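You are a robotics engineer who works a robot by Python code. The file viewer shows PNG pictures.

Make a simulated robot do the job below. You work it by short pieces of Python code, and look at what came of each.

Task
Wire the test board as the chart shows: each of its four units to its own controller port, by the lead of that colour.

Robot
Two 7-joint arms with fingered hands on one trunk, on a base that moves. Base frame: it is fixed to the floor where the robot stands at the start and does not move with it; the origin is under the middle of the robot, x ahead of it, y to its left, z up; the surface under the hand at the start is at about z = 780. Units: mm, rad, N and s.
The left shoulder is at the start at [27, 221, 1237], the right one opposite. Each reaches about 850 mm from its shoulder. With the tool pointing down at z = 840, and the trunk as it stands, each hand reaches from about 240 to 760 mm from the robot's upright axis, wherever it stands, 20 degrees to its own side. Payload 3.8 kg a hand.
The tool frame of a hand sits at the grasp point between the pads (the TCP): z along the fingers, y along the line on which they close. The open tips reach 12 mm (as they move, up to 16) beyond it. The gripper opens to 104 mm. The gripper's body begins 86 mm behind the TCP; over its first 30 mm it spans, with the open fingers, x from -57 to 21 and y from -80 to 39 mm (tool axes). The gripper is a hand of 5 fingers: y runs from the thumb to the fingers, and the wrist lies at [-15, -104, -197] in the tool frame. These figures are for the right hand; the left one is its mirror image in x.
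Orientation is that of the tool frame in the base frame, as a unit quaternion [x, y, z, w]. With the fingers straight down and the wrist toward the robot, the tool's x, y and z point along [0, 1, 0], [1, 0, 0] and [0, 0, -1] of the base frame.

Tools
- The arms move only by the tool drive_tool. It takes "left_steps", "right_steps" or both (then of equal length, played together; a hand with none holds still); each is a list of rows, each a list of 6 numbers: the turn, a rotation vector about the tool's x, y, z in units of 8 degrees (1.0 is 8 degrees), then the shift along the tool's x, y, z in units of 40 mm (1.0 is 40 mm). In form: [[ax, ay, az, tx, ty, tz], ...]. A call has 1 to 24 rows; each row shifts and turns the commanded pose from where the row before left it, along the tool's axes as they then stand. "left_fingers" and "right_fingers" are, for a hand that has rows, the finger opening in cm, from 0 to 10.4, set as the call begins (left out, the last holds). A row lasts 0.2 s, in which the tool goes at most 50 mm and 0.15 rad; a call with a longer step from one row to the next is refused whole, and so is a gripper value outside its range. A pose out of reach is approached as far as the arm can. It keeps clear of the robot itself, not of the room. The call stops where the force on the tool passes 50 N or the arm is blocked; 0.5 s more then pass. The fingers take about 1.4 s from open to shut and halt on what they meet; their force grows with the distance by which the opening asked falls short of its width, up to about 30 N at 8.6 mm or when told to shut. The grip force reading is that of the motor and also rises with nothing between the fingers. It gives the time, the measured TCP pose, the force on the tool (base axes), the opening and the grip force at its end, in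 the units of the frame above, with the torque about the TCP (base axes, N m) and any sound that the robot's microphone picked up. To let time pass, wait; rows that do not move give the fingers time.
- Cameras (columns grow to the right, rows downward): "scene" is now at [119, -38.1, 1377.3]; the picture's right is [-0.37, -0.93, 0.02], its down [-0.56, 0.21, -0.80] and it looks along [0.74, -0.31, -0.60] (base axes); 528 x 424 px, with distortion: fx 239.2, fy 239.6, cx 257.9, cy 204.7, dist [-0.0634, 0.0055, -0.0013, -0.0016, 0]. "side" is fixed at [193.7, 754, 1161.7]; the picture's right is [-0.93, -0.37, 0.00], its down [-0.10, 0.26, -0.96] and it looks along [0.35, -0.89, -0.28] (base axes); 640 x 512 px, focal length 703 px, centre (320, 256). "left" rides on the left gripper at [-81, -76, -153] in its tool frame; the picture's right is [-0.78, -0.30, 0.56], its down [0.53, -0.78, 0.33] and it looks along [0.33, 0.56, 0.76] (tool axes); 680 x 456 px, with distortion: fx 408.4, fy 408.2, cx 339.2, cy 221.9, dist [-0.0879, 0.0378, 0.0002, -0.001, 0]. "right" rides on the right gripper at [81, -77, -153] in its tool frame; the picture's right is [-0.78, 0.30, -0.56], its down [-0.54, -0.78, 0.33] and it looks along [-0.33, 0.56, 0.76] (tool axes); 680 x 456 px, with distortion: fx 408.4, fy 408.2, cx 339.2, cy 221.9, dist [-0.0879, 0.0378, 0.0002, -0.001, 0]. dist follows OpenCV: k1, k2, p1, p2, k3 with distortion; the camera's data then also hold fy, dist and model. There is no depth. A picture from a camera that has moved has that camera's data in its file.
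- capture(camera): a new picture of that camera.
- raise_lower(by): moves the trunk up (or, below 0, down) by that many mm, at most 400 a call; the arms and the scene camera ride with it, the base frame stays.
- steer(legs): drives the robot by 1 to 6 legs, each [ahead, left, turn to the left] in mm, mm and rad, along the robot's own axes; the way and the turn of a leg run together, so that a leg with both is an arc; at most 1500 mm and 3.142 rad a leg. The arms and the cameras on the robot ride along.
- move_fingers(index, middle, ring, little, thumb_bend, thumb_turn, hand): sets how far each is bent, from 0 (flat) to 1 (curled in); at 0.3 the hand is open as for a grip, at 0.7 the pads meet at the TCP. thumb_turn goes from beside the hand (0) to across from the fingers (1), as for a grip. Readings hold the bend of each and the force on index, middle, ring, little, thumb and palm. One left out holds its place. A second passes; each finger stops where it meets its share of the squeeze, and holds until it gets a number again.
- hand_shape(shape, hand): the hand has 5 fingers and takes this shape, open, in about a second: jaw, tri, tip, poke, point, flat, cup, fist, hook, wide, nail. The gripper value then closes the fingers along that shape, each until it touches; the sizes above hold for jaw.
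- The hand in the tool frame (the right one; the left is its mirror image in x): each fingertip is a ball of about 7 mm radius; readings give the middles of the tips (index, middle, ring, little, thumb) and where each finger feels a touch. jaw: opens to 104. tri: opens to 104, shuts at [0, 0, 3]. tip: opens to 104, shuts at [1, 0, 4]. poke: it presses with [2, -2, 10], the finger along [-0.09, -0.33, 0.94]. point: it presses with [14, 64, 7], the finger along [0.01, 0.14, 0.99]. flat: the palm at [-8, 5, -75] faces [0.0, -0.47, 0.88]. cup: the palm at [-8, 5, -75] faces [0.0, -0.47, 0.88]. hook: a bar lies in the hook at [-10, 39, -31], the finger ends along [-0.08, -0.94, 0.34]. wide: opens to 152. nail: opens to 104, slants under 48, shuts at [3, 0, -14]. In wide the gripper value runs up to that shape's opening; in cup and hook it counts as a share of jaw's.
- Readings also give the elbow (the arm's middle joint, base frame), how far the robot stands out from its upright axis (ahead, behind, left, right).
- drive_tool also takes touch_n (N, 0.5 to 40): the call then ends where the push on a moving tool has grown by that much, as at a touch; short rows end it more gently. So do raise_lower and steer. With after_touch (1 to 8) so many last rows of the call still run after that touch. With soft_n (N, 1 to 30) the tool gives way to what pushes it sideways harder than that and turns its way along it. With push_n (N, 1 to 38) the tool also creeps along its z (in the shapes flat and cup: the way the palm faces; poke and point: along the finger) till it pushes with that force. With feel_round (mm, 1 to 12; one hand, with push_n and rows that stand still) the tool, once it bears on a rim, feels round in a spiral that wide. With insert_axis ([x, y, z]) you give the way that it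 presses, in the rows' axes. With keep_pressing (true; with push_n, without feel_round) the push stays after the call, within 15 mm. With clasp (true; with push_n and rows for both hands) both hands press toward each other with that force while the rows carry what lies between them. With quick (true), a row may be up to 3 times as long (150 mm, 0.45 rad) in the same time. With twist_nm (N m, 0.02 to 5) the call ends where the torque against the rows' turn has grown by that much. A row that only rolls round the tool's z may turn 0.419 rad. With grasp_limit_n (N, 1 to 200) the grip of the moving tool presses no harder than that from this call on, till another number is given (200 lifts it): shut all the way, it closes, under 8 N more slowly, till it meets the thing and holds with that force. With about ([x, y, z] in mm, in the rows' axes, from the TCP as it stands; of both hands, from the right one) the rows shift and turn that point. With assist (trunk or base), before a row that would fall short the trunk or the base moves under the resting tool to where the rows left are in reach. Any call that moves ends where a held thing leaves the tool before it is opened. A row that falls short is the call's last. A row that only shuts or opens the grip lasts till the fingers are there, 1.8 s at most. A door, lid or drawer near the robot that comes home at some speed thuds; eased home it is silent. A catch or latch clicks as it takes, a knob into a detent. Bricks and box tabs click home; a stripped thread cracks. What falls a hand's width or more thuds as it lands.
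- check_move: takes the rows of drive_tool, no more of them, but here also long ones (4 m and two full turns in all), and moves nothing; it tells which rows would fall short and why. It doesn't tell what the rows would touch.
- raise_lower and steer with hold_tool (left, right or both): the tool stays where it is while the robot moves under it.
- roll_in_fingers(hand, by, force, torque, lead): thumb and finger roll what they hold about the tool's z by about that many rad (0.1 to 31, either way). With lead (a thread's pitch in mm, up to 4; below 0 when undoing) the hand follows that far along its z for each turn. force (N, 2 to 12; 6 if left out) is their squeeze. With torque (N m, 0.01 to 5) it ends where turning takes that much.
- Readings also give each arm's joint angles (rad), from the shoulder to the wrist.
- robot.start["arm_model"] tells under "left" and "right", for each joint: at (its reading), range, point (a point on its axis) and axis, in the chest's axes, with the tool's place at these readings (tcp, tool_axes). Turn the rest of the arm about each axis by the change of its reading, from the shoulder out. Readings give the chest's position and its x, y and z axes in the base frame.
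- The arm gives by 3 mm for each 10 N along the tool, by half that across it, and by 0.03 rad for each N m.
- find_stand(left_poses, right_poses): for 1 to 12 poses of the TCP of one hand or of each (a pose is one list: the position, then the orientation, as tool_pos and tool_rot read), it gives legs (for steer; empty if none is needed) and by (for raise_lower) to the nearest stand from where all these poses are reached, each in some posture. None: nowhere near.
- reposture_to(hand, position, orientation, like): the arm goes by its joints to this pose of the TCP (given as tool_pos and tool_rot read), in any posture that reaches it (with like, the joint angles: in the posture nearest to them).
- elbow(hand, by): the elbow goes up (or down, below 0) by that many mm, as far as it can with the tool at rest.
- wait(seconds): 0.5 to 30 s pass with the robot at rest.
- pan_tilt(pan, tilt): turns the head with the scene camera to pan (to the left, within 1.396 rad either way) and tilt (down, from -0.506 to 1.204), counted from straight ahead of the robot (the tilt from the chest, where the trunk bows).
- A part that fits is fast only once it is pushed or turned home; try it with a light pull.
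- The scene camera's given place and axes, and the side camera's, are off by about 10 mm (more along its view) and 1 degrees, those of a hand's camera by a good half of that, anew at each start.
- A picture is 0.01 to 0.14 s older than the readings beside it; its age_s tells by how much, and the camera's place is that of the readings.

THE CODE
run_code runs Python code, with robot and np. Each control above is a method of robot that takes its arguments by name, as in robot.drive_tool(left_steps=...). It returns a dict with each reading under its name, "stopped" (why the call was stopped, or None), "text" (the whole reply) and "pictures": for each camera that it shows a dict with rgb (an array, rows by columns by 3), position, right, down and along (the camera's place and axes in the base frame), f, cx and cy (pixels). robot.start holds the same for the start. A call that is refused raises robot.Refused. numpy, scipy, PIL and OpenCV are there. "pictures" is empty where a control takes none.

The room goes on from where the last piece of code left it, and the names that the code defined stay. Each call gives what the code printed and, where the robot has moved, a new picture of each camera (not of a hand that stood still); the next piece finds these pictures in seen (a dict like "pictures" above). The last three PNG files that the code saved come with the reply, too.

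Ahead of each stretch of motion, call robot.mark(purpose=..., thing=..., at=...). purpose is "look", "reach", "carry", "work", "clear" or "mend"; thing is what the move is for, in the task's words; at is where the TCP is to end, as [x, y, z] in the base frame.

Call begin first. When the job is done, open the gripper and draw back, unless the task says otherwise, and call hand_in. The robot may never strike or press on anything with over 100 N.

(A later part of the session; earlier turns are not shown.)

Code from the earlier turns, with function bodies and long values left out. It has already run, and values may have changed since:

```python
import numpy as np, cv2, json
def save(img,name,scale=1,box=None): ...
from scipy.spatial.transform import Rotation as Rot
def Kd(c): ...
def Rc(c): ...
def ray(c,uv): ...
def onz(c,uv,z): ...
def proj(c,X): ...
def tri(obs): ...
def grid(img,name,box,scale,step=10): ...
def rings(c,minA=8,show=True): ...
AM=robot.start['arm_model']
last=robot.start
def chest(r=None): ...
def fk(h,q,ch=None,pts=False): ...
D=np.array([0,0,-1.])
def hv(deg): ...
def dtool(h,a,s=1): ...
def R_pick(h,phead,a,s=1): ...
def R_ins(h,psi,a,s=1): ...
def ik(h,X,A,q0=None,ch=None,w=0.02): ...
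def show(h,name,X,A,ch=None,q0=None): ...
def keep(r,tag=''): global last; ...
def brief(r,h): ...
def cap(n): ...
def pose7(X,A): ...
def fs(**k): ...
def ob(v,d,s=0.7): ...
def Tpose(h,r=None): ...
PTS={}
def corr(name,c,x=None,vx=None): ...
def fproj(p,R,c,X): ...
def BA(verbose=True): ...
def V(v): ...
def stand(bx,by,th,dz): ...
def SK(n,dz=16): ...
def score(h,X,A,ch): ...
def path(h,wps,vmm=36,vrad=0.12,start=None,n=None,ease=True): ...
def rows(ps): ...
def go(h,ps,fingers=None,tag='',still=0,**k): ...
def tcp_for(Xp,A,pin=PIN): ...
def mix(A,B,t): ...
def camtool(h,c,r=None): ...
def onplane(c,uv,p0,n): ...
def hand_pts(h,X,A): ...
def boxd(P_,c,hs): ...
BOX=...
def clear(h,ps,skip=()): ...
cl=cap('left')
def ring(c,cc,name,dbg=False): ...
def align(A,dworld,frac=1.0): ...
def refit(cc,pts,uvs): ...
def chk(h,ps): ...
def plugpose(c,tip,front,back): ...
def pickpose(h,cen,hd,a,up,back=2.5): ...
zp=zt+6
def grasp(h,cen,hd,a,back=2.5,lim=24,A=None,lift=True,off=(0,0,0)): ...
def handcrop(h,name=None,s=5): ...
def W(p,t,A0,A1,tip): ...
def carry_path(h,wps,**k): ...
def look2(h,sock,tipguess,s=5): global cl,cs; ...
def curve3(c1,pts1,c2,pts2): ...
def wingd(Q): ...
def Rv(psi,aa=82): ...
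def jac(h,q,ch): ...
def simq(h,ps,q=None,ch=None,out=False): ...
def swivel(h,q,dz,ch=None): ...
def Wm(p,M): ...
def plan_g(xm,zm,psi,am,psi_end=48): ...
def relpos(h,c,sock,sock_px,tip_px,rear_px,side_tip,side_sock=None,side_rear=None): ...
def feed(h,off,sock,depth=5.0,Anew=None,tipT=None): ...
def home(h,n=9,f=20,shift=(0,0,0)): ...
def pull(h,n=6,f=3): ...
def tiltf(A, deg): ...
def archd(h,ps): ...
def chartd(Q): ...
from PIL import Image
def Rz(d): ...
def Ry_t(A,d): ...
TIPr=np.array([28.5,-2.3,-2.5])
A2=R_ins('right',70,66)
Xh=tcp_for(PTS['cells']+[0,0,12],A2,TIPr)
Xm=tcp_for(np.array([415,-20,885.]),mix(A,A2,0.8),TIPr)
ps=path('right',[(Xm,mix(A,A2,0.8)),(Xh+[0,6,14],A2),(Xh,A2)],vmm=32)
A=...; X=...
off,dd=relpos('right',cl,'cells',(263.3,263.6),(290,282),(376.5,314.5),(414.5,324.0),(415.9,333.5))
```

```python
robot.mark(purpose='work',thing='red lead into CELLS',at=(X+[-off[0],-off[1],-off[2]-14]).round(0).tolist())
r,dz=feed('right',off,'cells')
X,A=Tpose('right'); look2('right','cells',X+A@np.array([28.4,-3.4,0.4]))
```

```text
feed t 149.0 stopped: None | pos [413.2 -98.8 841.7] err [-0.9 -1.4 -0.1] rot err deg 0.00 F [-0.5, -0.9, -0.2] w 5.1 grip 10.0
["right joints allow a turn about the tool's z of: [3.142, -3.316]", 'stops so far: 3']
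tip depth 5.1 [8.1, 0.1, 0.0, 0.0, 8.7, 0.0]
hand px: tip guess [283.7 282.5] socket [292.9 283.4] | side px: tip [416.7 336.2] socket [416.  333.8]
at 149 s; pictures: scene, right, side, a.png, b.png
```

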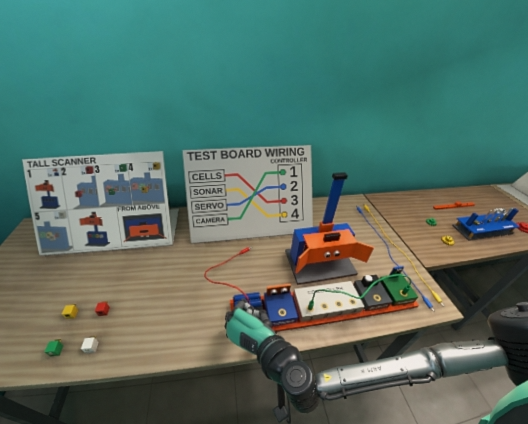

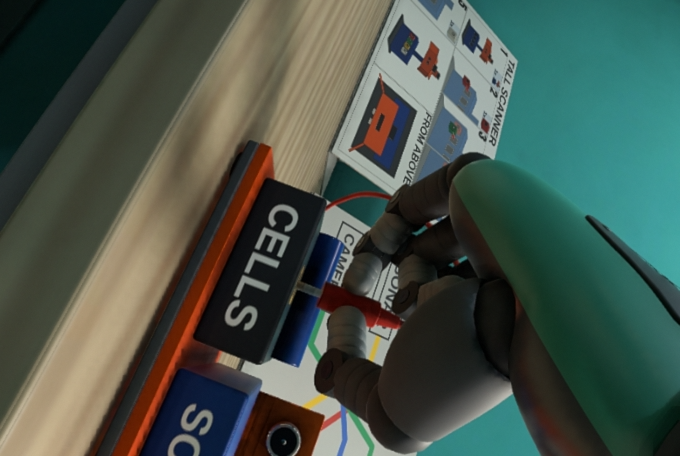

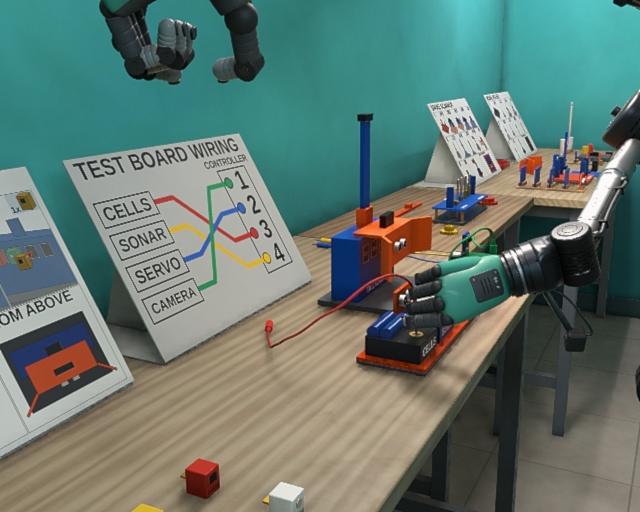

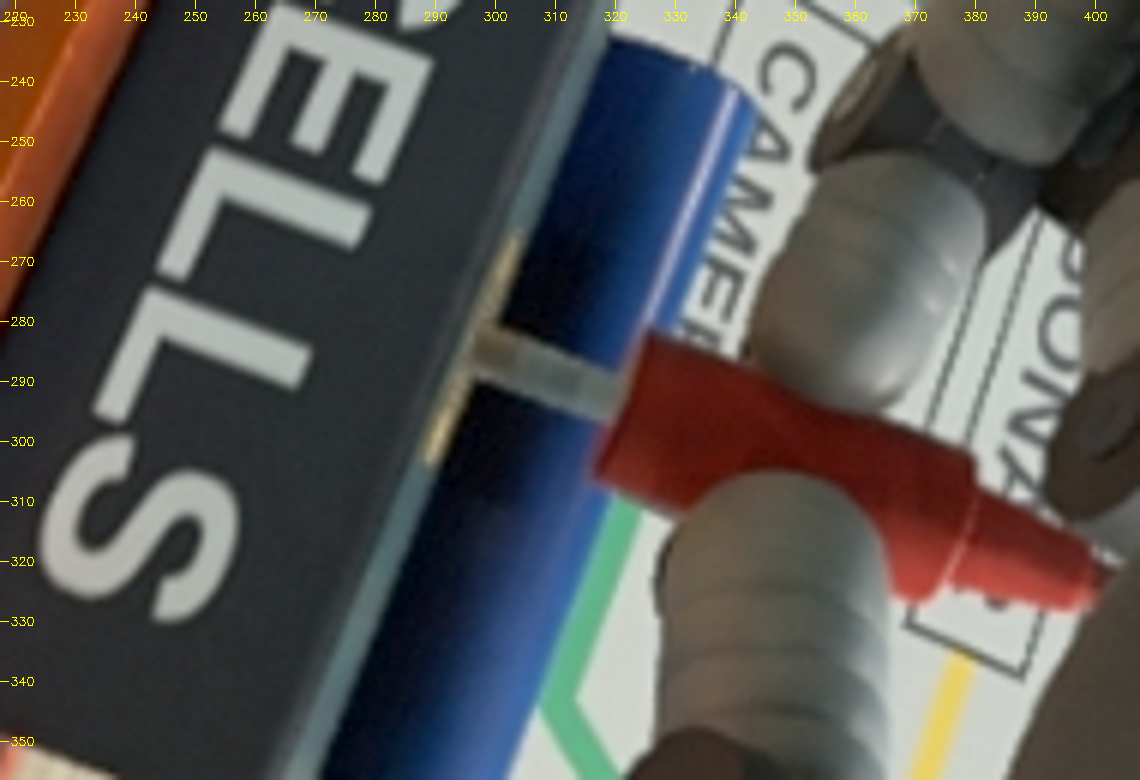

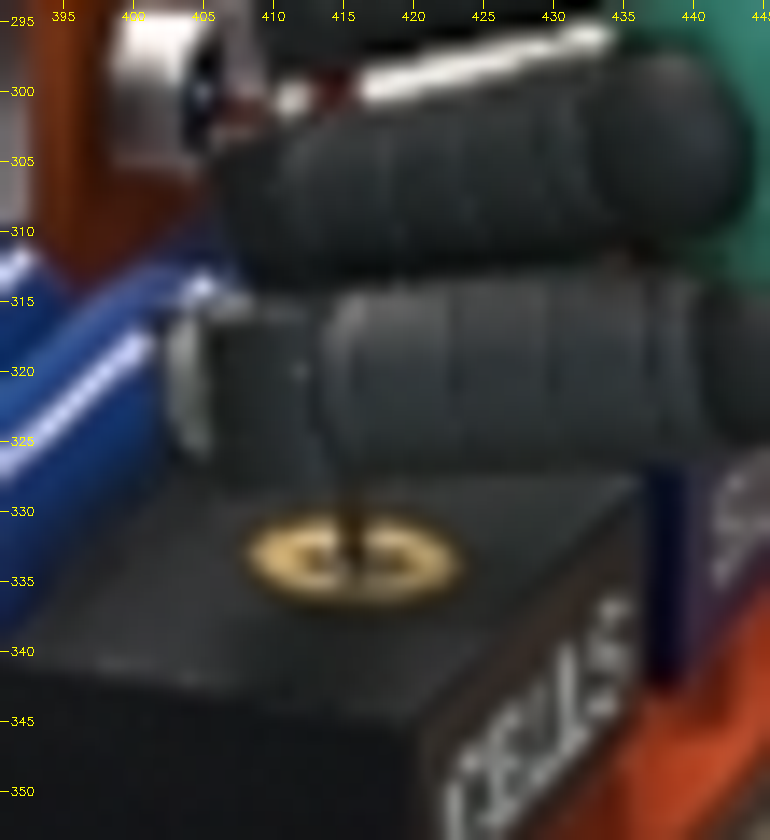

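```python
r=home('right',n=10,f=20)
X,A=Tpose('right'); look2('right','cells',X+A@np.array([28.4,-3.4,0.4]))
if 'snap' in r['text']:
    r=pull('right')
    c=cap('right'); grid(np.clip((c['rgb']/255.)**0.7*255,0,255),'c.png',(230,230,420,360),6)
```

```text
home t 151.3 None F [-3.0, -4.0, 18.4] [20.9, 0.0, 0.0, 0.1, 26.4, 0.0] moved [  0.3  -0.1 -15.1] ['heard: snap']
hand px: tip guess [286. 282.] socket [328.8 295.4] | side px: tip [416.  346.8] socket [416.  333.8]
pull t 152.6 None F [-1.9, -1.3, -4.7] [18.3, 0.1, 0.0, 0.0, 19.8, 0.0] moved [-0.1  0.1  4. ] []
at 153 s; pictures: scene, right, side, a.png, b.png, c.png
```

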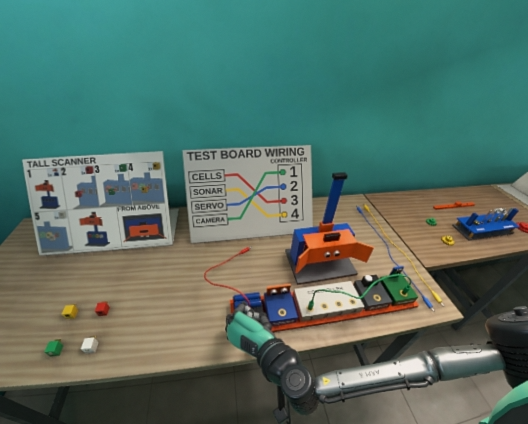

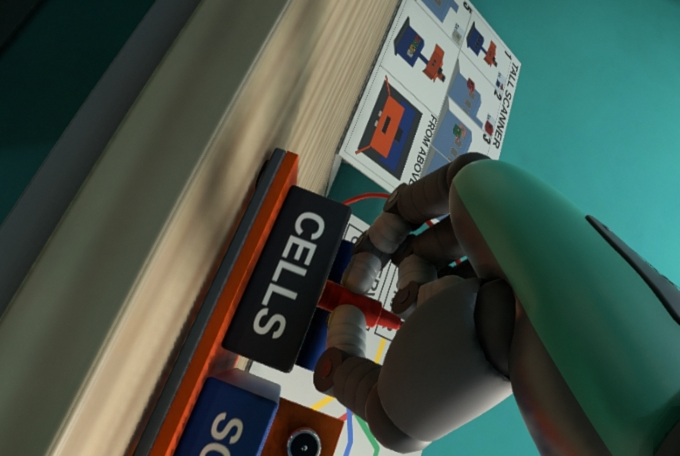

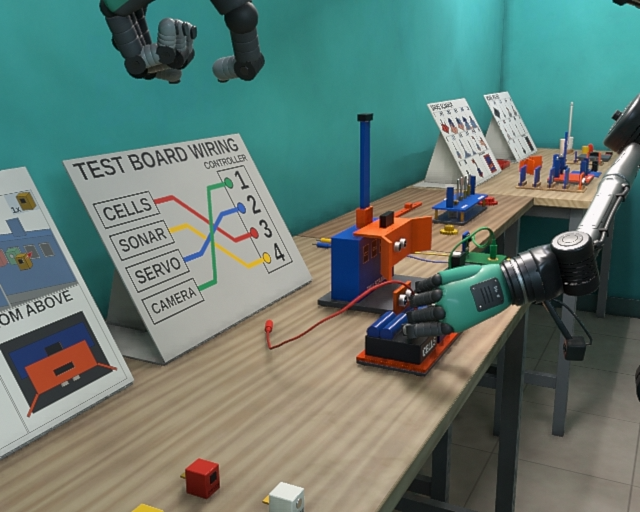

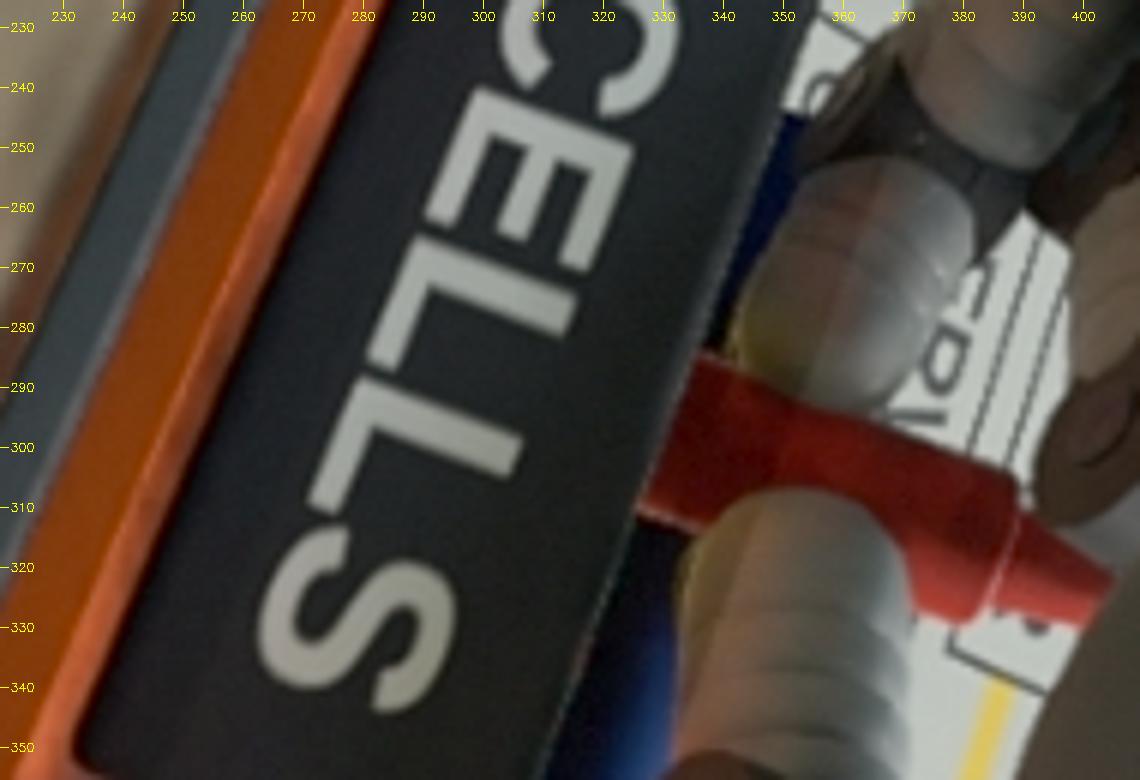

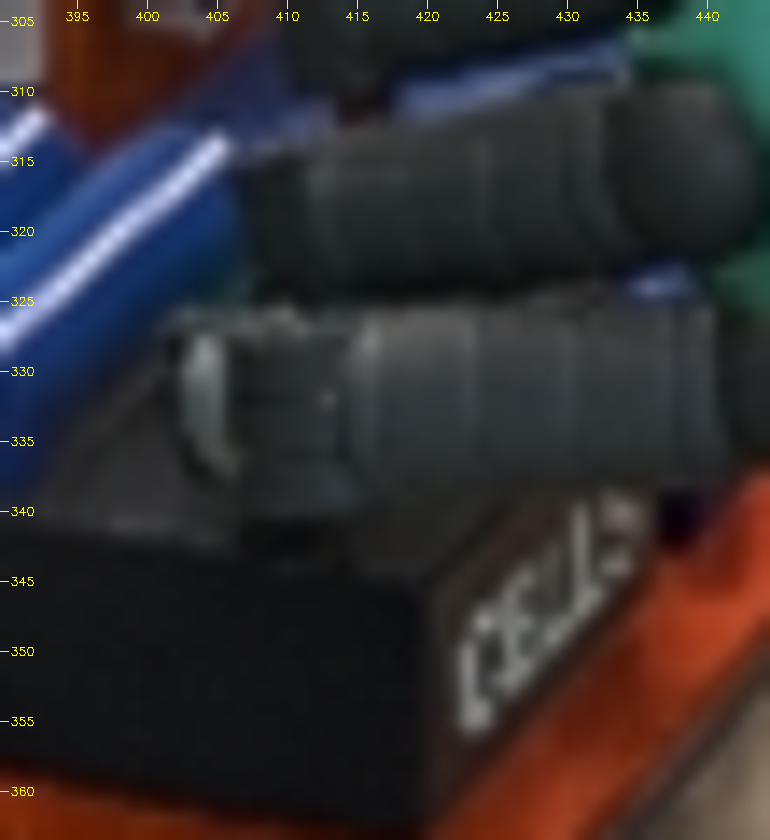

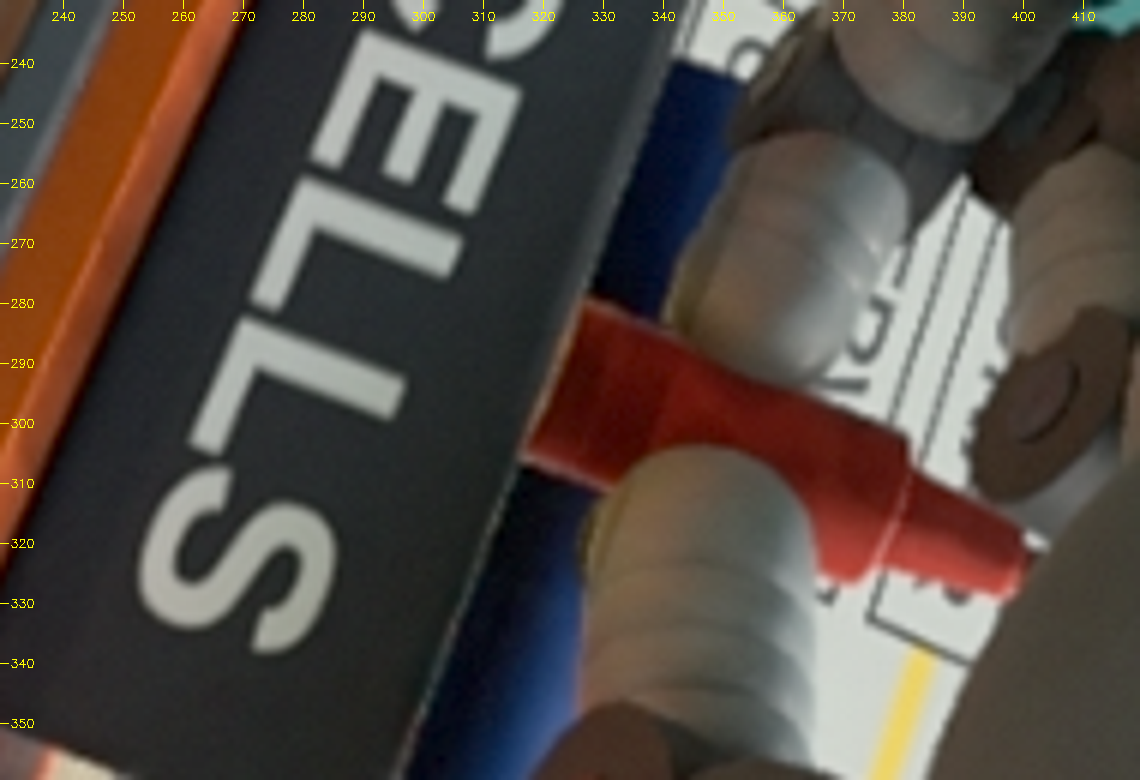

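```python
TIPl=np.array([-28,-2,0.8]); TIPr=np.array([28.2,-3,0.4])
def insp(h,sock,psi,a,dz=-5):
    A=R_ins(h,psi,a); t=np.array([(1 if h=='right' else -1)*(3+26.5*np.sin(np.radians(a))),-2.5,-12+26.5*np.cos(np.radians(a))])
    return tcp_for(PTS[sock]+[0,0,dz],A,t),A
TK={
'L bN':('left',pickpose('left',(333,-586,zp),205,82,2)),
'L servo':('left',insp('left','servo',-70,80)),
'L bF':('left',pickpose('left',(590,-570,zp),-30,65,2)),
'R bF':('right',pickpose('right',(590,-570,zp),-30,65,2)),
'L p2':('left',insp('left','p2',-55,66)),
'R p2':('right',insp('right','p2',95,66)),
'L rR':('left',pickpose('left',(625,-138,zp),-73,63,2)),
'L p3':('left',insp('left','p3',-55,66)),
'R yN':('right',pickpose('right',(337,-626,zp),185,70,2)),
'R p4':('right',insp('right','p4',95,70)),
'L p4':('left',insp('left','p4',-55,66)),
'L yF':('left',pickpose('left',(580,-600,zp),-30,65,2)),
'R yF':('right',pickpose('right',(580,-600,zp),-30,65,2)),
'R son':('right',insp('right','sonar',80,66)),
'L son':('left',insp('left','sonar',-70,66)),
}
def stand2(bx,by,th,dz):
    # chest incl. bow with lowering
    p=np.array([-13.3+np.interp(-dz,[0,50,120,200],[0,12,34,60]),0,1239.4+dz]); pit=np.radians(np.interp(-dz,[0,50,120,200],[3.3,6,10.4,15]))
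    R=Rz(th)@Rot.from_rotvec([0,pit,0]).as_matrix()
    return Rz(th)@p+np.array([bx,by,0]),R
def shoulder(h,ch): return fk(h,np.array(AM[h]['at']),ch,True)[2][1]
def wr(h,X,A): return X+A@np.array([15 if h=='left' else -15,-104,-197.])
for k,(h,(X,A)) in TK.items(): print(k,'wrist',wr(h,X,A).round(0))
print('          ',' '.join('%7s'%k for k in TK))
for st in [(0,-250,0,0),(0,-350,0,0),(0,-420,0,0),(0,-500,0,0),(0,-350,0,-80),(0,-420,0,-80),(-20,-300,-20,0),(-20,-380,-20,0),(-20,-380,-20,-60),(0,-250,-30,0),(0,-330,-30,0)]:
    ch=stand2(*st)
    print('%-18s'%str(st),' '.join('%7.0f'%np.linalg.norm(wr(h,X,A)-shoulder(h,ch)) for k,(h,(X,A)) in TK.items()))
```

```text
L bN wrist [ 330. -474.  968.]
L servo wrist [ 170. -396.  891.]
L bF wrist [ 456. -612.  948.]
R bF wrist [ 559. -433.  948.]
L p2 wrist [ 195. -294.  933.]
R p2 wrist [ 233. -399.  933.]
L rR wrist [497. -72. 945.]
L p3 wrist [ 192. -332.  932.]
R yN wrist [ 427. -722.  956.]
R p4 wrist [ 221. -476.  921.]
L p4 wrist [ 188. -370.  932.]
L yF wrist [ 446. -642.  948.]
R yF wrist [ 549. -463.  948.]
R son wrist [ 218. -249.  932.]
L son wrist [ 209. -137.  932.]
              L bN L servo    L bF    R bF    L p2    R p2    L rR    L p3    R yN    R p4    L p4    L yF    R yF   R son   L son
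(0, -250, 0, 0)        602     525     780     607     438     375     556     460     550     371     485     797     598     423     371
(0, -350, 0, 0)        533     461     708     622     385     406     557     402     512     383     421     723     607     483     355
(0, -420, 0, 0)        490     424     662     641     361     441     569     371     496     406     385     675     623     533     360
(0, -500, 0, 0)        450     393     616     671     349     489     592     351     489     445     357     626     651     594     382
(0, -350, 0, -80)      483     395     665     569     313     336     499     333     454     306     356     681     553     427     274
(0, -420, 0, -80)      436     351     616     589     283     377     512     296     435     334     313     630     571     482     281
(-20, -300, -20, 0)     523     464     697     698     378     446     510     398     607     432     420     714     686     498     333
(-20, -380, -20, 0)     469     418     640     712     344     474     521     358     585     447     374     655     697     546     334
(-20, -380, -20, -60)     425     361     603     678     284     429     478     299     544     397     318     618     662     509     273
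(0, -250, -30, 0)      522     476     692     709     382     446     467     405     644     442     430     712     700     478     321
(0, -330, -30, 0)      463     426     632     716     342     463     473     359     615     446     379     649     703     518     314
at 153 s; pictures: none, as the robot has not moved
```

```python
def tiltup(A,deg):
    # raise the wrist: rotate about the horizontal axis square to the tool's z heading
    z=A[:,2].copy(); z[2]=0; z/=np.linalg.norm(z)
    return Rot.from_rotvec(np.cross(z,D)*np.radians(deg)).as_matrix()@A
X,A=Tpose('right'); zb=-A[:,2].copy(); zb[2]=0; zb/=np.linalg.norm(zb)
BOX['redC']=(PTS['cells']+[0,0,19],np.array([6,6,19.]))
BOX['grP1']=(PTS['p1']+[0,0,19],np.array([6,6,19.]))
BOX['grCam']=(PTS['camera']+[0,0,19],np.array([6,6,19.]))
for end,hd_ in (((440,-520,985),10),((430,-500,985),30),((450,-560,975),0)):
    Aend=R_pick('right',hd_,70)
    wps=[(X+zb*26+[0,0,16],tiltup(A,8)),(np.array([368,-100,905.]),Rz(-10)@tiltup(A,24)),(np.array([385,-270,990.]),R_pick('right',100,100)),(np.array(end,float),Aend)]
    ps=path('right',wps,vmm=42,vrad=0.135)
    chk('right',ps); tr=simq('right',ps,out=True); clear('right',ps[2:]); print(archd('right',ps))
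    print([t[1].round(0).tolist() for t in tr[::3]]); print([np.round(t[0],1).tolist() for t in tr[::4]])
```

```text
25 rows: right hand would fall short: row 4, 5, 6, 7 (row 4: joint 4 at its end (1 is at the shoulder); short by 50.0 mm and 0.227 rad; another posture of the arm reaches the last pose; with assist the robot looks for a place from which the rows are in reach)
end q [0.86, 1.67, -1.07, 2.0, 0.77, -1.21, 2.11] elbow [  35. -513. 1252.] max err 22 max j2 1.76 min margin 0.00
{'redC': (22, 0, 0)}
[111, 116, 121, 126, 128, 127, 121, 115, 105, 97, 87, 80, 76, 71, 68, 70, 74, 82, 93, 105, 111, 114, 111, 110, 113, 115]
[[134.0, -430.0, 1065.0], [141.0, -449.0, 1097.0], [130.0, -471.0, 1130.0], [86.0, -504.0, 1198.0], [46.0, -513.0, 1243.0], [23.0, -512.0, 1266.0], [16.0, -512.0, 1272.0], [22.0, -512.0, 1265.0], [35.0, -513.0, 1252.0]]
[[0.6, 0.9, -1.6, 2.1, -0.7, -1.0, 0.4], [0.7, 1.0, -1.4, 2.5, -0.1, -1.2, 0.4], [0.8, 1.3, -1.1, 2.5, 0.4, -1.3, 0.7], [0.8, 1.6, -1.0, 2.5, 0.8, -1.1, 1.0], [0.8, 1.8, -1.0, 2.4, 0.7, -1.0, 1.5], [0.8, 1.7, -1.1, 2.2, 0.7, -1.1, 1.9], [0.9, 1.7, -1.1, 2.0, 0.8, -1.2, 2.1]]
22 rows: right hand would fall short: row 7, 8, 9 (row 7: joint 4 at its end (1 is at the shoulder); short by 26.0 mm and 0.122 rad; another posture of the arm reaches the last pose; with assist the robot looks for a place from which the rows are in reach)
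end q [0.86, 1.81, -1.13, 2.06, 0.82, -0.88, 1.85] elbow [   4. -510. 1279.] max err 22 max j2 1.83 min margin 0.00
{'redC': (23, 0, 0)}
[111, 116, 121, 126, 128, 126, 121, 115, 105, 96, 86, 79, 75, 70, 69, 74, 83, 95, 107, 112, 111, 108, 108]
[[134.0, -430.0, 1066.0], [142.0, -449.0, 1097.0], [129.0, -473.0, 1132.0], [83.0, -505.0, 1202.0], [39.0, -513.0, 1251.0], [10.0, -510.0, 1279.0], [1.0, -509.0, 1285.0], [4.0, -510.0, 1279.0]]
[[0.6, 0.9, -1.6, 2.1, -0.7, -1.0, 0.4], [0.7, 1.0, -1.4, 2.5, -0.0, -1.2, 0.4], [0.8, 1.3, -1.1, 2.5, 0.5, -1.3, 0.7], [0.8, 1.7, -1.0, 2.4, 0.8, -1.0, 1.0], [0.8, 1.8, -1.1, 2.3, 0.8, -0.9, 1.5], [0.9, 1.8, -1.1, 2.1, 0.8, -0.9, 1.8]]
26 rows: right hand would fall short: row 4, 5, 6, 7 (row 4: joint 4 at its end (1 is at the shoulder); short by 52.0 mm and 0.262 rad; another posture of the arm reaches the last pose; with assist the robot looks for a place from which the rows are in reach)
end q [0.86, 1.58, -1.05, 1.84, 0.76, -1.29, 2.16] elbow [  54. -512. 1234.] max err 22 max j2 1.75 min margin 0.00
{'redC': (22, 0, 0)}
[111, 116, 121, 126, 128, 126, 121, 115, 105, 96, 87, 80, 76, 70, 68, 70, 76, 85, 98, 106, 109, 109, 105, 106, 110, 118, 123]
[[134.0, -430.0, 1065.0], [142.0, -449.0, 1097.0], [130.0, -472.0, 1131.0], [85.0, -505.0, 1199.0], [45.0, -513.0, 1244.0], [24.0, -512.0, 1266.0], [20.0, -512.0, 1268.0], [29.0, -513.0, 1258.0], [50.0, -513.0, 1238.0]]
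[[0.6, 0.9, -1.6, 2.1, -0.7, -1.0, 0.4], [0.7, 1.0, -1.4, 2.5, -0.0, -1.2, 0.4], [0.8, 1.3, -1.1, 2.5, 0.4, -1.3, 0.7], [0.8, 1.6, -1.0, 2.5, 0.8, -1.1, 1.0], [0.8, 1.7, -1.0, 2.4, 0.7, -1.1, 1.5], [0.8, 1.7, -1.1, 2.2, 0.7, -1.2, 1.9], [0.9, 1.6, -1.1, 1.9, 0.8, -1.3, 2.1]]
at 153 s; pictures: scene, side
```

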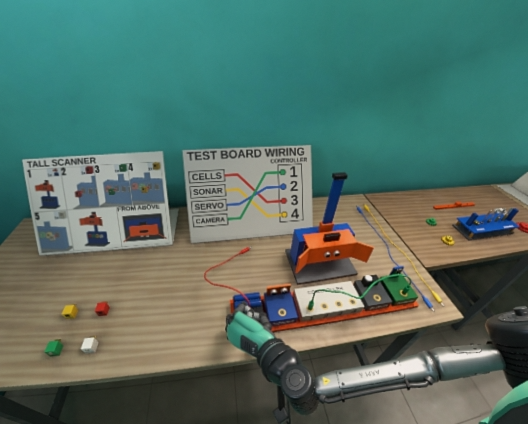

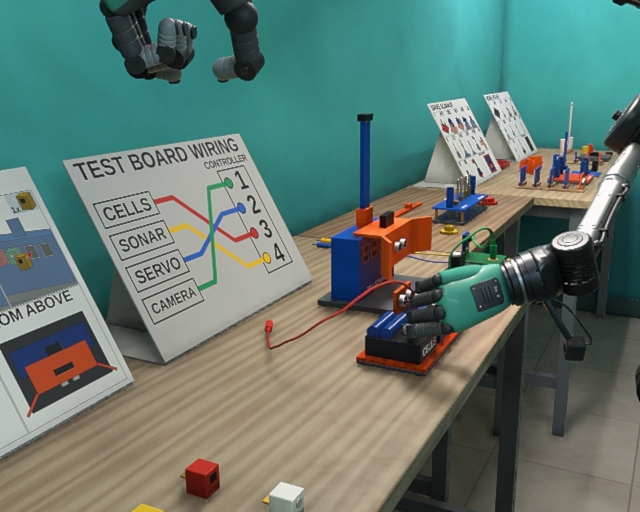

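```python
def wdist(h,ps,ch=None):
    s=shoulder(h,ch or chest()); d=[np.linalg.norm(wr(h,*p)-s) for p in ps]; return round(min(d)),round(max(d))
Aend=R_pick('right',15,70); Amid=R_pick('right',95,85)
wps=[(X+zb*26+[0,0,17],tiltup(A,4)),(np.array([398,-100,897.]),mix(A,Amid,0.15)),(np.array([448,-150,945.]),mix(A,Amid,0.55)),(np.array([478,-320,958.]),Amid),(np.array([450,-520,970.]),Aend)]
ps=path('right',wps,vmm=44,vrad=0.135)
chk('right',ps); tr=simq('right',ps,out=True); clear('right',ps[2:]); print(archd('right',ps),wdist('right',ps))
print([t[1].round(0).tolist() for t in tr[::3]]); print([np.round(t[0],1).tolist() for t in tr[::4]])
print([wr('right',*p).round(0).tolist() for p in ps[:8]])
```

```text
25 rows: every row is in reach
end q [0.73, 1.66, -0.98, 1.95, 0.75, -1.11, 2.06] elbow [  39. -513. 1251.] max err 0 max j2 1.66 min margin 0.16
{'mast': (18, 13, 2), 'redC': (23, 0, 0)}
[111, 118, 118, 117, 113, 110, 106, 102, 97, 87, 76, 69, 71, 82, 90, 99, 106, 104, 104, 107, 106, 106, 104, 104, 104, 104] (294, 397)
[[132.0, -429.0, 1063.0], [139.0, -443.0, 1086.0], [147.0, -453.0, 1109.0], [124.0, -482.0, 1150.0], [88.0, -504.0, 1198.0], [62.0, -511.0, 1225.0], [47.0, -513.0, 1242.0], [41.0, -513.0, 1249.0], [39.0, -513.0, 1251.0]]
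[[0.6, 0.9, -1.6, 2.1, -0.8, -1.0, 0.4], [0.7, 1.0, -1.3, 2.4, -0.2, -1.2, 0.5], [0.8, 1.1, -1.1, 2.3, 0.3, -1.1, 0.7], [0.8, 1.4, -0.9, 2.0, 1.0, -0.8, 0.6], [0.7, 1.6, -0.9, 2.0, 0.9, -0.8, 1.1], [0.7, 1.6, -1.0, 2.0, 0.8, -0.9, 1.7], [0.7, 1.7, -1.0, 2.0, 0.8, -1.1, 2.1]]
[[214.0, -136.0, 923.0], [198.0, -131.0, 940.0], [199.0, -126.0, 981.0], [208.0, -125.0, 1013.0], [223.0, -128.0, 1038.0], [241.0, -133.0, 1059.0], [260.0, -140.0, 1078.0], [279.0, -151.0, 1094.0]]
at 153 s; pictures: scene, side
```

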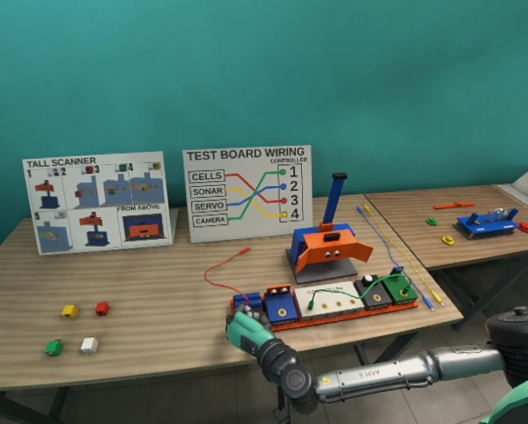

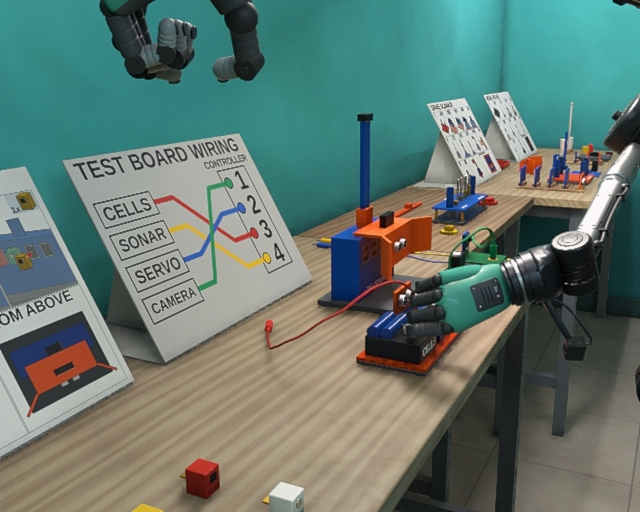

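```python
chN=stand2(-45,-350,0,0); sh=np.array([-45+1.7,-350-1.6,0])
def chain(h,start,q,wpl,ch,tag=''):
    p=path(h,wpl,start=start,vmm=40,vrad=0.13); t=simq(h,p,q=q,ch=ch); lo,hi=np.array(AM[h]['range']).T
    qs=np.array([x[0] for x in t])
    print(tag,len(p)-1,'rows; end q',np.round(t[-1][0],2).tolist(),'elbow',t[-1][1].round(0),'err %.0f'%max(x[2] for x in t),'j2 max %.2f'%qs[:,1].max(),'margin %.2f'%min(np.minimum(q_-lo,hi-q_).min() for q_ in qs),'dq %.2f'%np.abs(np.diff(np.vstack([q,qs]),axis=0)).max(),'wd',wdist(h,p,ch),'min elbow z %.0f'%min(x[1][2] for x in t))
    return p,t[-1][0]
for dzE in (0,-120):
    q=tr[-1][0]; s=(ps[-1][0]+sh,ps[-1][1])
    if dzE: q,el=swivel('right',q,dzE,chN); print('swivel',np.round(q,2),el)
    pk=pickpose('right',(565,-605,zp),-8,68,24)
    p1,q1=chain('right',s,q,[(pk[0]+[-10,-30,70],pk[1]),pk],chN,'to pick'); clear('right',p1)
    A_ins=R_ins('right',95,66); Am=mix(pk[1],R_pick('right',100,90),0.6)
    w=[(np.array([520,-620,900.]),mix(pk[1],R_pick('right',60,80),0.5)),(np.array([440,-600,940.]),R_pick('right',100,105)),(np.array([385,-470,940.]),R_ins('right',70,66)),(insp('right','p2',95,66,60)),insp('right','p2',95,66,-14)]
    p2,q2=chain('right',pk,q1,w,chN,'to p2'); clear('right',p2[3:-3]); print(archd('right',p2))
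```

```text
to pick 11 rows; end q [0.95, 0.31, -1.12, 0.93, 0.22, -1.55, 2.48] elbow [ 212. -634. 1067.] err 0 j2 max 1.58 margin 0.29 dq 0.16 wd (398, 581) min elbow z 1067
{'table': (22, 11, 5)}
to p2 34 rows; end q [0.83, 0.55, -1.68, 1.78, -0.68, -0.6, 0.34] elbow [ 165. -698. 1046.] err 0 j2 max 1.20 margin 0.13 dq 0.21 wd (287, 581) min elbow z 1046
{}
[94, 98, 111, 126, 140, 149, 144, 139, 134, 129, 126, 123, 121, 120, 119, 119, 118, 114, 109, 102, 93, 84, 74, 66, 59, 54, 53, 53, 38, 13, 6, 2, -4, 2, 11]
swivel [ 2.4  1.7 -2.6  1.9  0.7 -1.2  1.9] [ -17.4 -862.6 1203.8]
to pick 11 rows; end q [1.47, 0.24, -2.29, 0.93, 1.2, -1.25, 2.83] elbow [ 264. -618. 1174.] err 2 j2 max 1.58 margin 0.00 dq 0.21 wd (398, 581) min elbow z 1174
{'table': (22, 11, 5)}
to p2 34 rows; end q [1.47, 0.22, -2.43, 1.78, -0.6, -0.98, 1.02] elbow [ 263. -617. 1169.] err 4 j2 max 0.95 margin 0.00 dq 0.21 wd (287, 581) min elbow z 1169
{}
[94, 98, 111, 126, 140, 149, 144, 139, 134, 129, 126, 123, 121, 120, 119, 119, 118, 114, 109, 102, 93, 84, 74, 66, 59, 54, 53, 53, 38, 13, 6, 2, -4, 2, 11]
at 153 s; pictures: none, as the robot has not moved
```

```python
for zm,end,hdE,aM in ((950,(480,-560,935),20,85),(945,(490,-560,930),20,100),(945,(500,-570,930),25,105),(950,(500,-570,935),25,115)):
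    Aend=R_pick('right',hdE,75); Amid=R_pick('right',100,aM)
    wps=[(X+zb*26+[0,0,17],tiltup(A,4)),(np.array([400,-100,895.]),mix(A,Amid,0.15)),(np.array([455,-150,938.]),mix(A,Amid,0.55)),(np.array([478,-330,zm*1.]),Amid),(np.array([486,-440,zm*1.]),mix(Amid,Aend,0.4)),(np.array(end,float),Aend)]
    p,q=chain('right',(X,A),np.array(last['right_joint angles']),wps,chest()); clear('right',p[2:])
```

```text
25 rows; end q [0.78, 1.5, -1.01, 1.68, 0.78, -1.03, 1.78] elbow [  68. -509. 1216.] err 0 j2 max 1.57 margin 0.18 dq 0.21 wd (300, 460) min elbow z 1063
{'mast': (12, 13, 2), 'redC': (22, 0, 0)}
 24 rows; end q [0.68, 1.45, -0.89, 1.63, 0.76, -1.05, 1.75] elbow [  76. -507. 1203.] err 0 j2 max 1.51 margin 0.19 dq 0.17 wd (304, 469) min elbow z 1063
{'mast': (12, 12, 2), 'redC': (22, 0, 0)}
 23 rows; end q [0.66, 1.43, -0.85, 1.57, 0.8, -0.97, 1.61] elbow [  78. -506. 1200.] err 0 j2 max 1.50 margin 0.20 dq 0.15 wd (305, 482) min elbow z 1063
{'mast': (16, 11, 2), 'redC': (23, 0, 0)}
 24 rows; end q [0.6, 1.43, -0.77, 1.57, 0.8, -0.98, 1.59] elbow [  76. -506. 1198.] err 0 j2 max 1.47 margin 0.21 dq 0.14 wd (309, 481) min elbow z 1062
{'mast': (13, 12, 2), 'redC': (21, 0, 0)}
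at 153 s; pictures: none, as the robot has not moved
```

```python
Aend=R_pick('right',20,75); Amid=R_pick('right',100,108)
w1=(X+zb*26+[0,0,17],tiltup(A,4))
wps=[(np.array([400,-100,895.]),mix(A,Amid,0.15)),(np.array([450,-150,938.]),mix(A,Amid,0.55)),(np.array([468,-330,948.]),Amid),(np.array([478,-440,948.]),mix(Amid,Aend,0.4)),(np.array([495,-570,935.]),Aend)]
ps=[(X,A)]*4+[(X+zb*11+[0,0,5],tiltup(A,1.5))]+path('right',wps,start=w1,n=19,ease=False)
rw=np.array(rows(ps)); print(len(rw),'max step',np.linalg.norm(rw[:,3:],axis=1).max()*40,np.radians(np.linalg.norm(rw[:,:3],axis=1).max()*8))
ok=chk('right',ps); simq('right',ps,out=True); clear('right',ps[6:]); print(archd('right',ps))
```

```text
24 max step 44.90737079859826 0.1496878272328146
24 rows: every row is in reach
end q [0.65, 1.43, -0.84, 1.59, 0.77, -1.05, 1.7] elbow [  78. -506. 1200.] max err 0 max j2 1.51 min margin 0.20
{'mast': (22, 10, 2)}
[111, 111, 111, 111, 114, 119, 118, 112, 107, 102, 91, 71, 57, 59, 74, 90, 87, 87, 89, 90, 91, 94, 102, 112, 124]
at 153 s; pictures: scene, side
```

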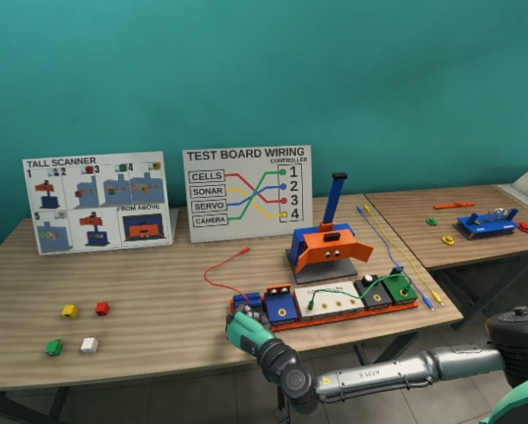

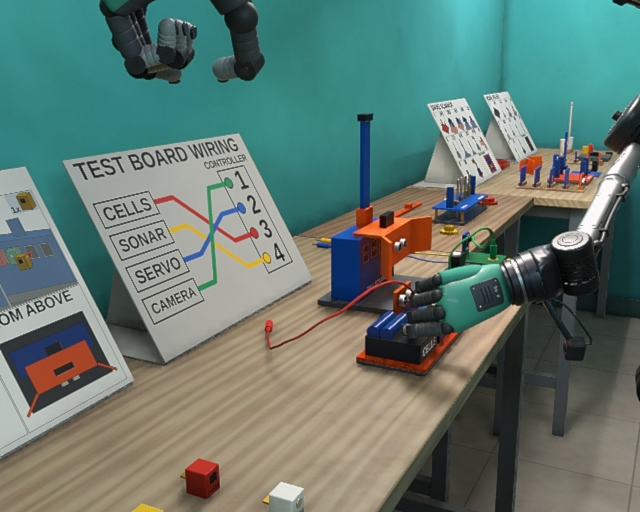

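```python
wps=[(np.array([394,-98,898.]),mix(A,Amid,0.12)),(np.array([446,-140,944.]),mix(A,Amid,0.55)),(np.array([468,-330,950.]),Amid),(np.array([478,-440,948.]),mix(Amid,Aend,0.38)),(np.array([495,-570,935.]),mix(Amid,Aend,0.95))]
ps=[(X,A)]*4+[(X+zb*11+[0,0,5],tiltup(A,1.5))]+path('right',wps,start=w1,n=19,ease=False)
rw=np.array(rows(ps)); mr=np.radians(np.linalg.norm(rw[:,:3],axis=1).max()*8); print(len(rw),'max step',np.linalg.norm(rw[:,3:],axis=1).max()*40,mr)
ok=chk('right',ps); clear('right',ps[6:])
if ok and mr<0.15:
    robot.mark(purpose='clear',thing='red lead at CELLS',at=[495,-570,935])
    r=go('right',ps,2.6,'clear R')
    print(r['right_joint angles'],r['right_elbow'])
    cr=cap('right'); Image.fromarray(cr['rgb']).resize((1360,912),Image.LANCZOS).save('a.png')
    sc5=cap('scene'); grid(sc5['rgb'],'b.png',(190,190,470,350),4.5,20)
```

```text
24 max step 44.76920650530726 0.14922671550653044
24 rows: every row is in reach
{'mast': (23, 10, 2)}
clear R t 160.0 stopped: None | pos [ 496.2 -570.6  936.2] err [ 1.2 -0.6  1.2] rot err deg 0.70 F [0.0, 0.2, -0.4] w 26.9 grip 0.1
["right joints allow a turn about the tool's z of: [1.745, -0.698]", 'stops so far: 3']
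[0.578, 1.415, -0.738, 1.588, 0.764, -1.047, 1.602] [75.4, -508.8, 1195.5]
at 160 s; pictures: scene, right, side, a.png, b.png
```

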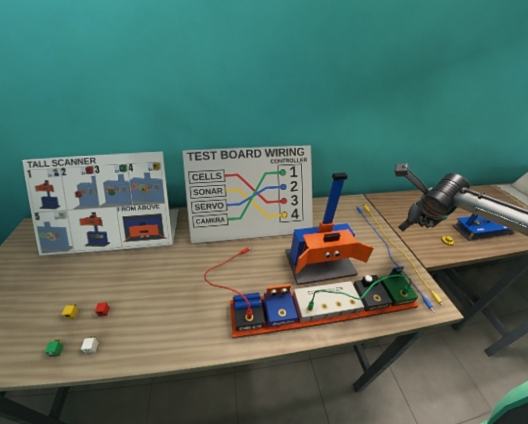

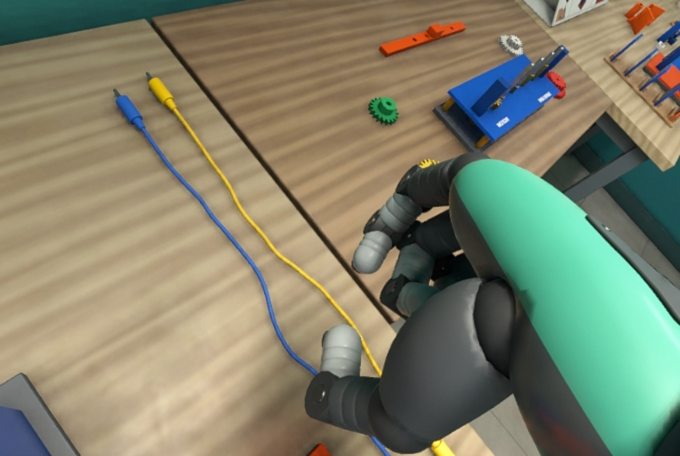

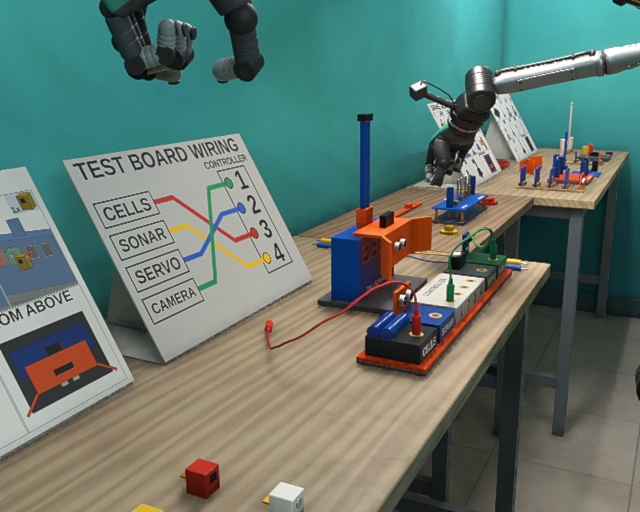

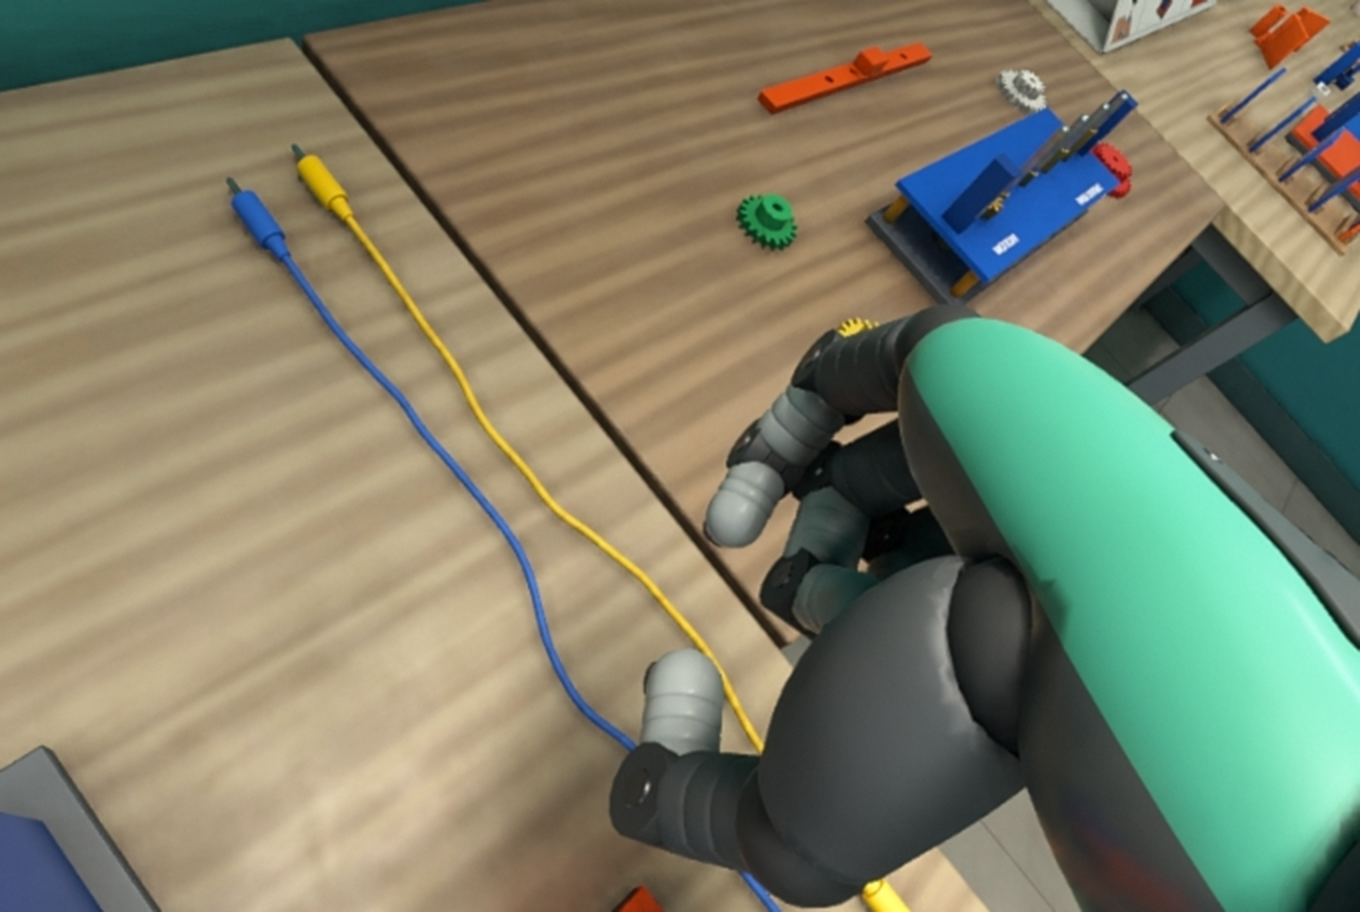

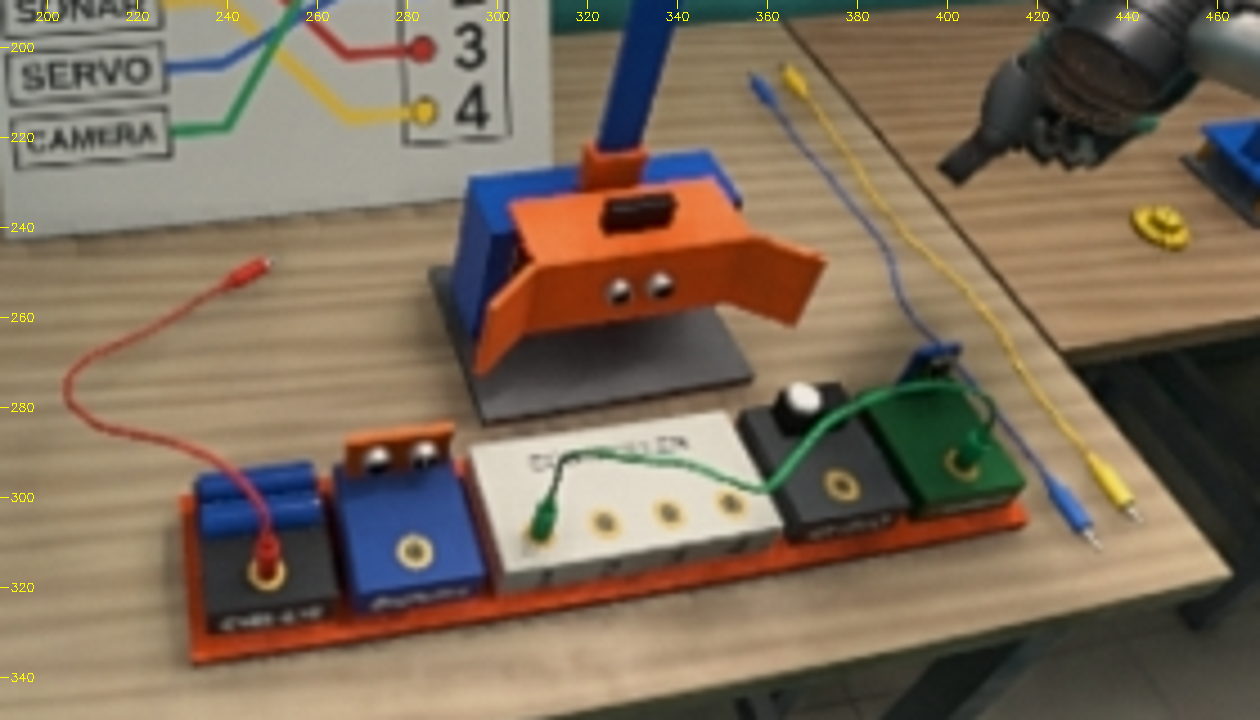

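```python
robot.mark(purpose='look',thing='floor to the right of the base',at=Tpose('right')[0].round(0).tolist())
r=keep(robot.pan_tilt(pan=-1.2,tilt=0.75),'look')
sc6=cap('scene'); Image.fromarray(np.clip((sc6['rgb']/255.)**0.8*255,0,255).astype(np.uint8)).resize((1320,1060),Image.LANCZOS).save('a.png')
print({k:v for k,v in sc6.items() if k!='rgb'})
```

```text
{'position': array([  57.5,  -87.6, 1367.4]), 'right': array([-0.9, -0.4,  0.1]), 'down': array([-0.3,  0.6, -0.7]), 'along': array([ 0.2, -0.7, -0.7]), 'f': 239.2, 'cx': 257.9, 'cy': 204.7, 'fy': 239.6, 'dist': array([-0.1,  0. , -0. , -0. ,  0. ]), 'model': 'radial', 'age_s': 0.113}
at 162 s; pictures: scene, side, a.png
```

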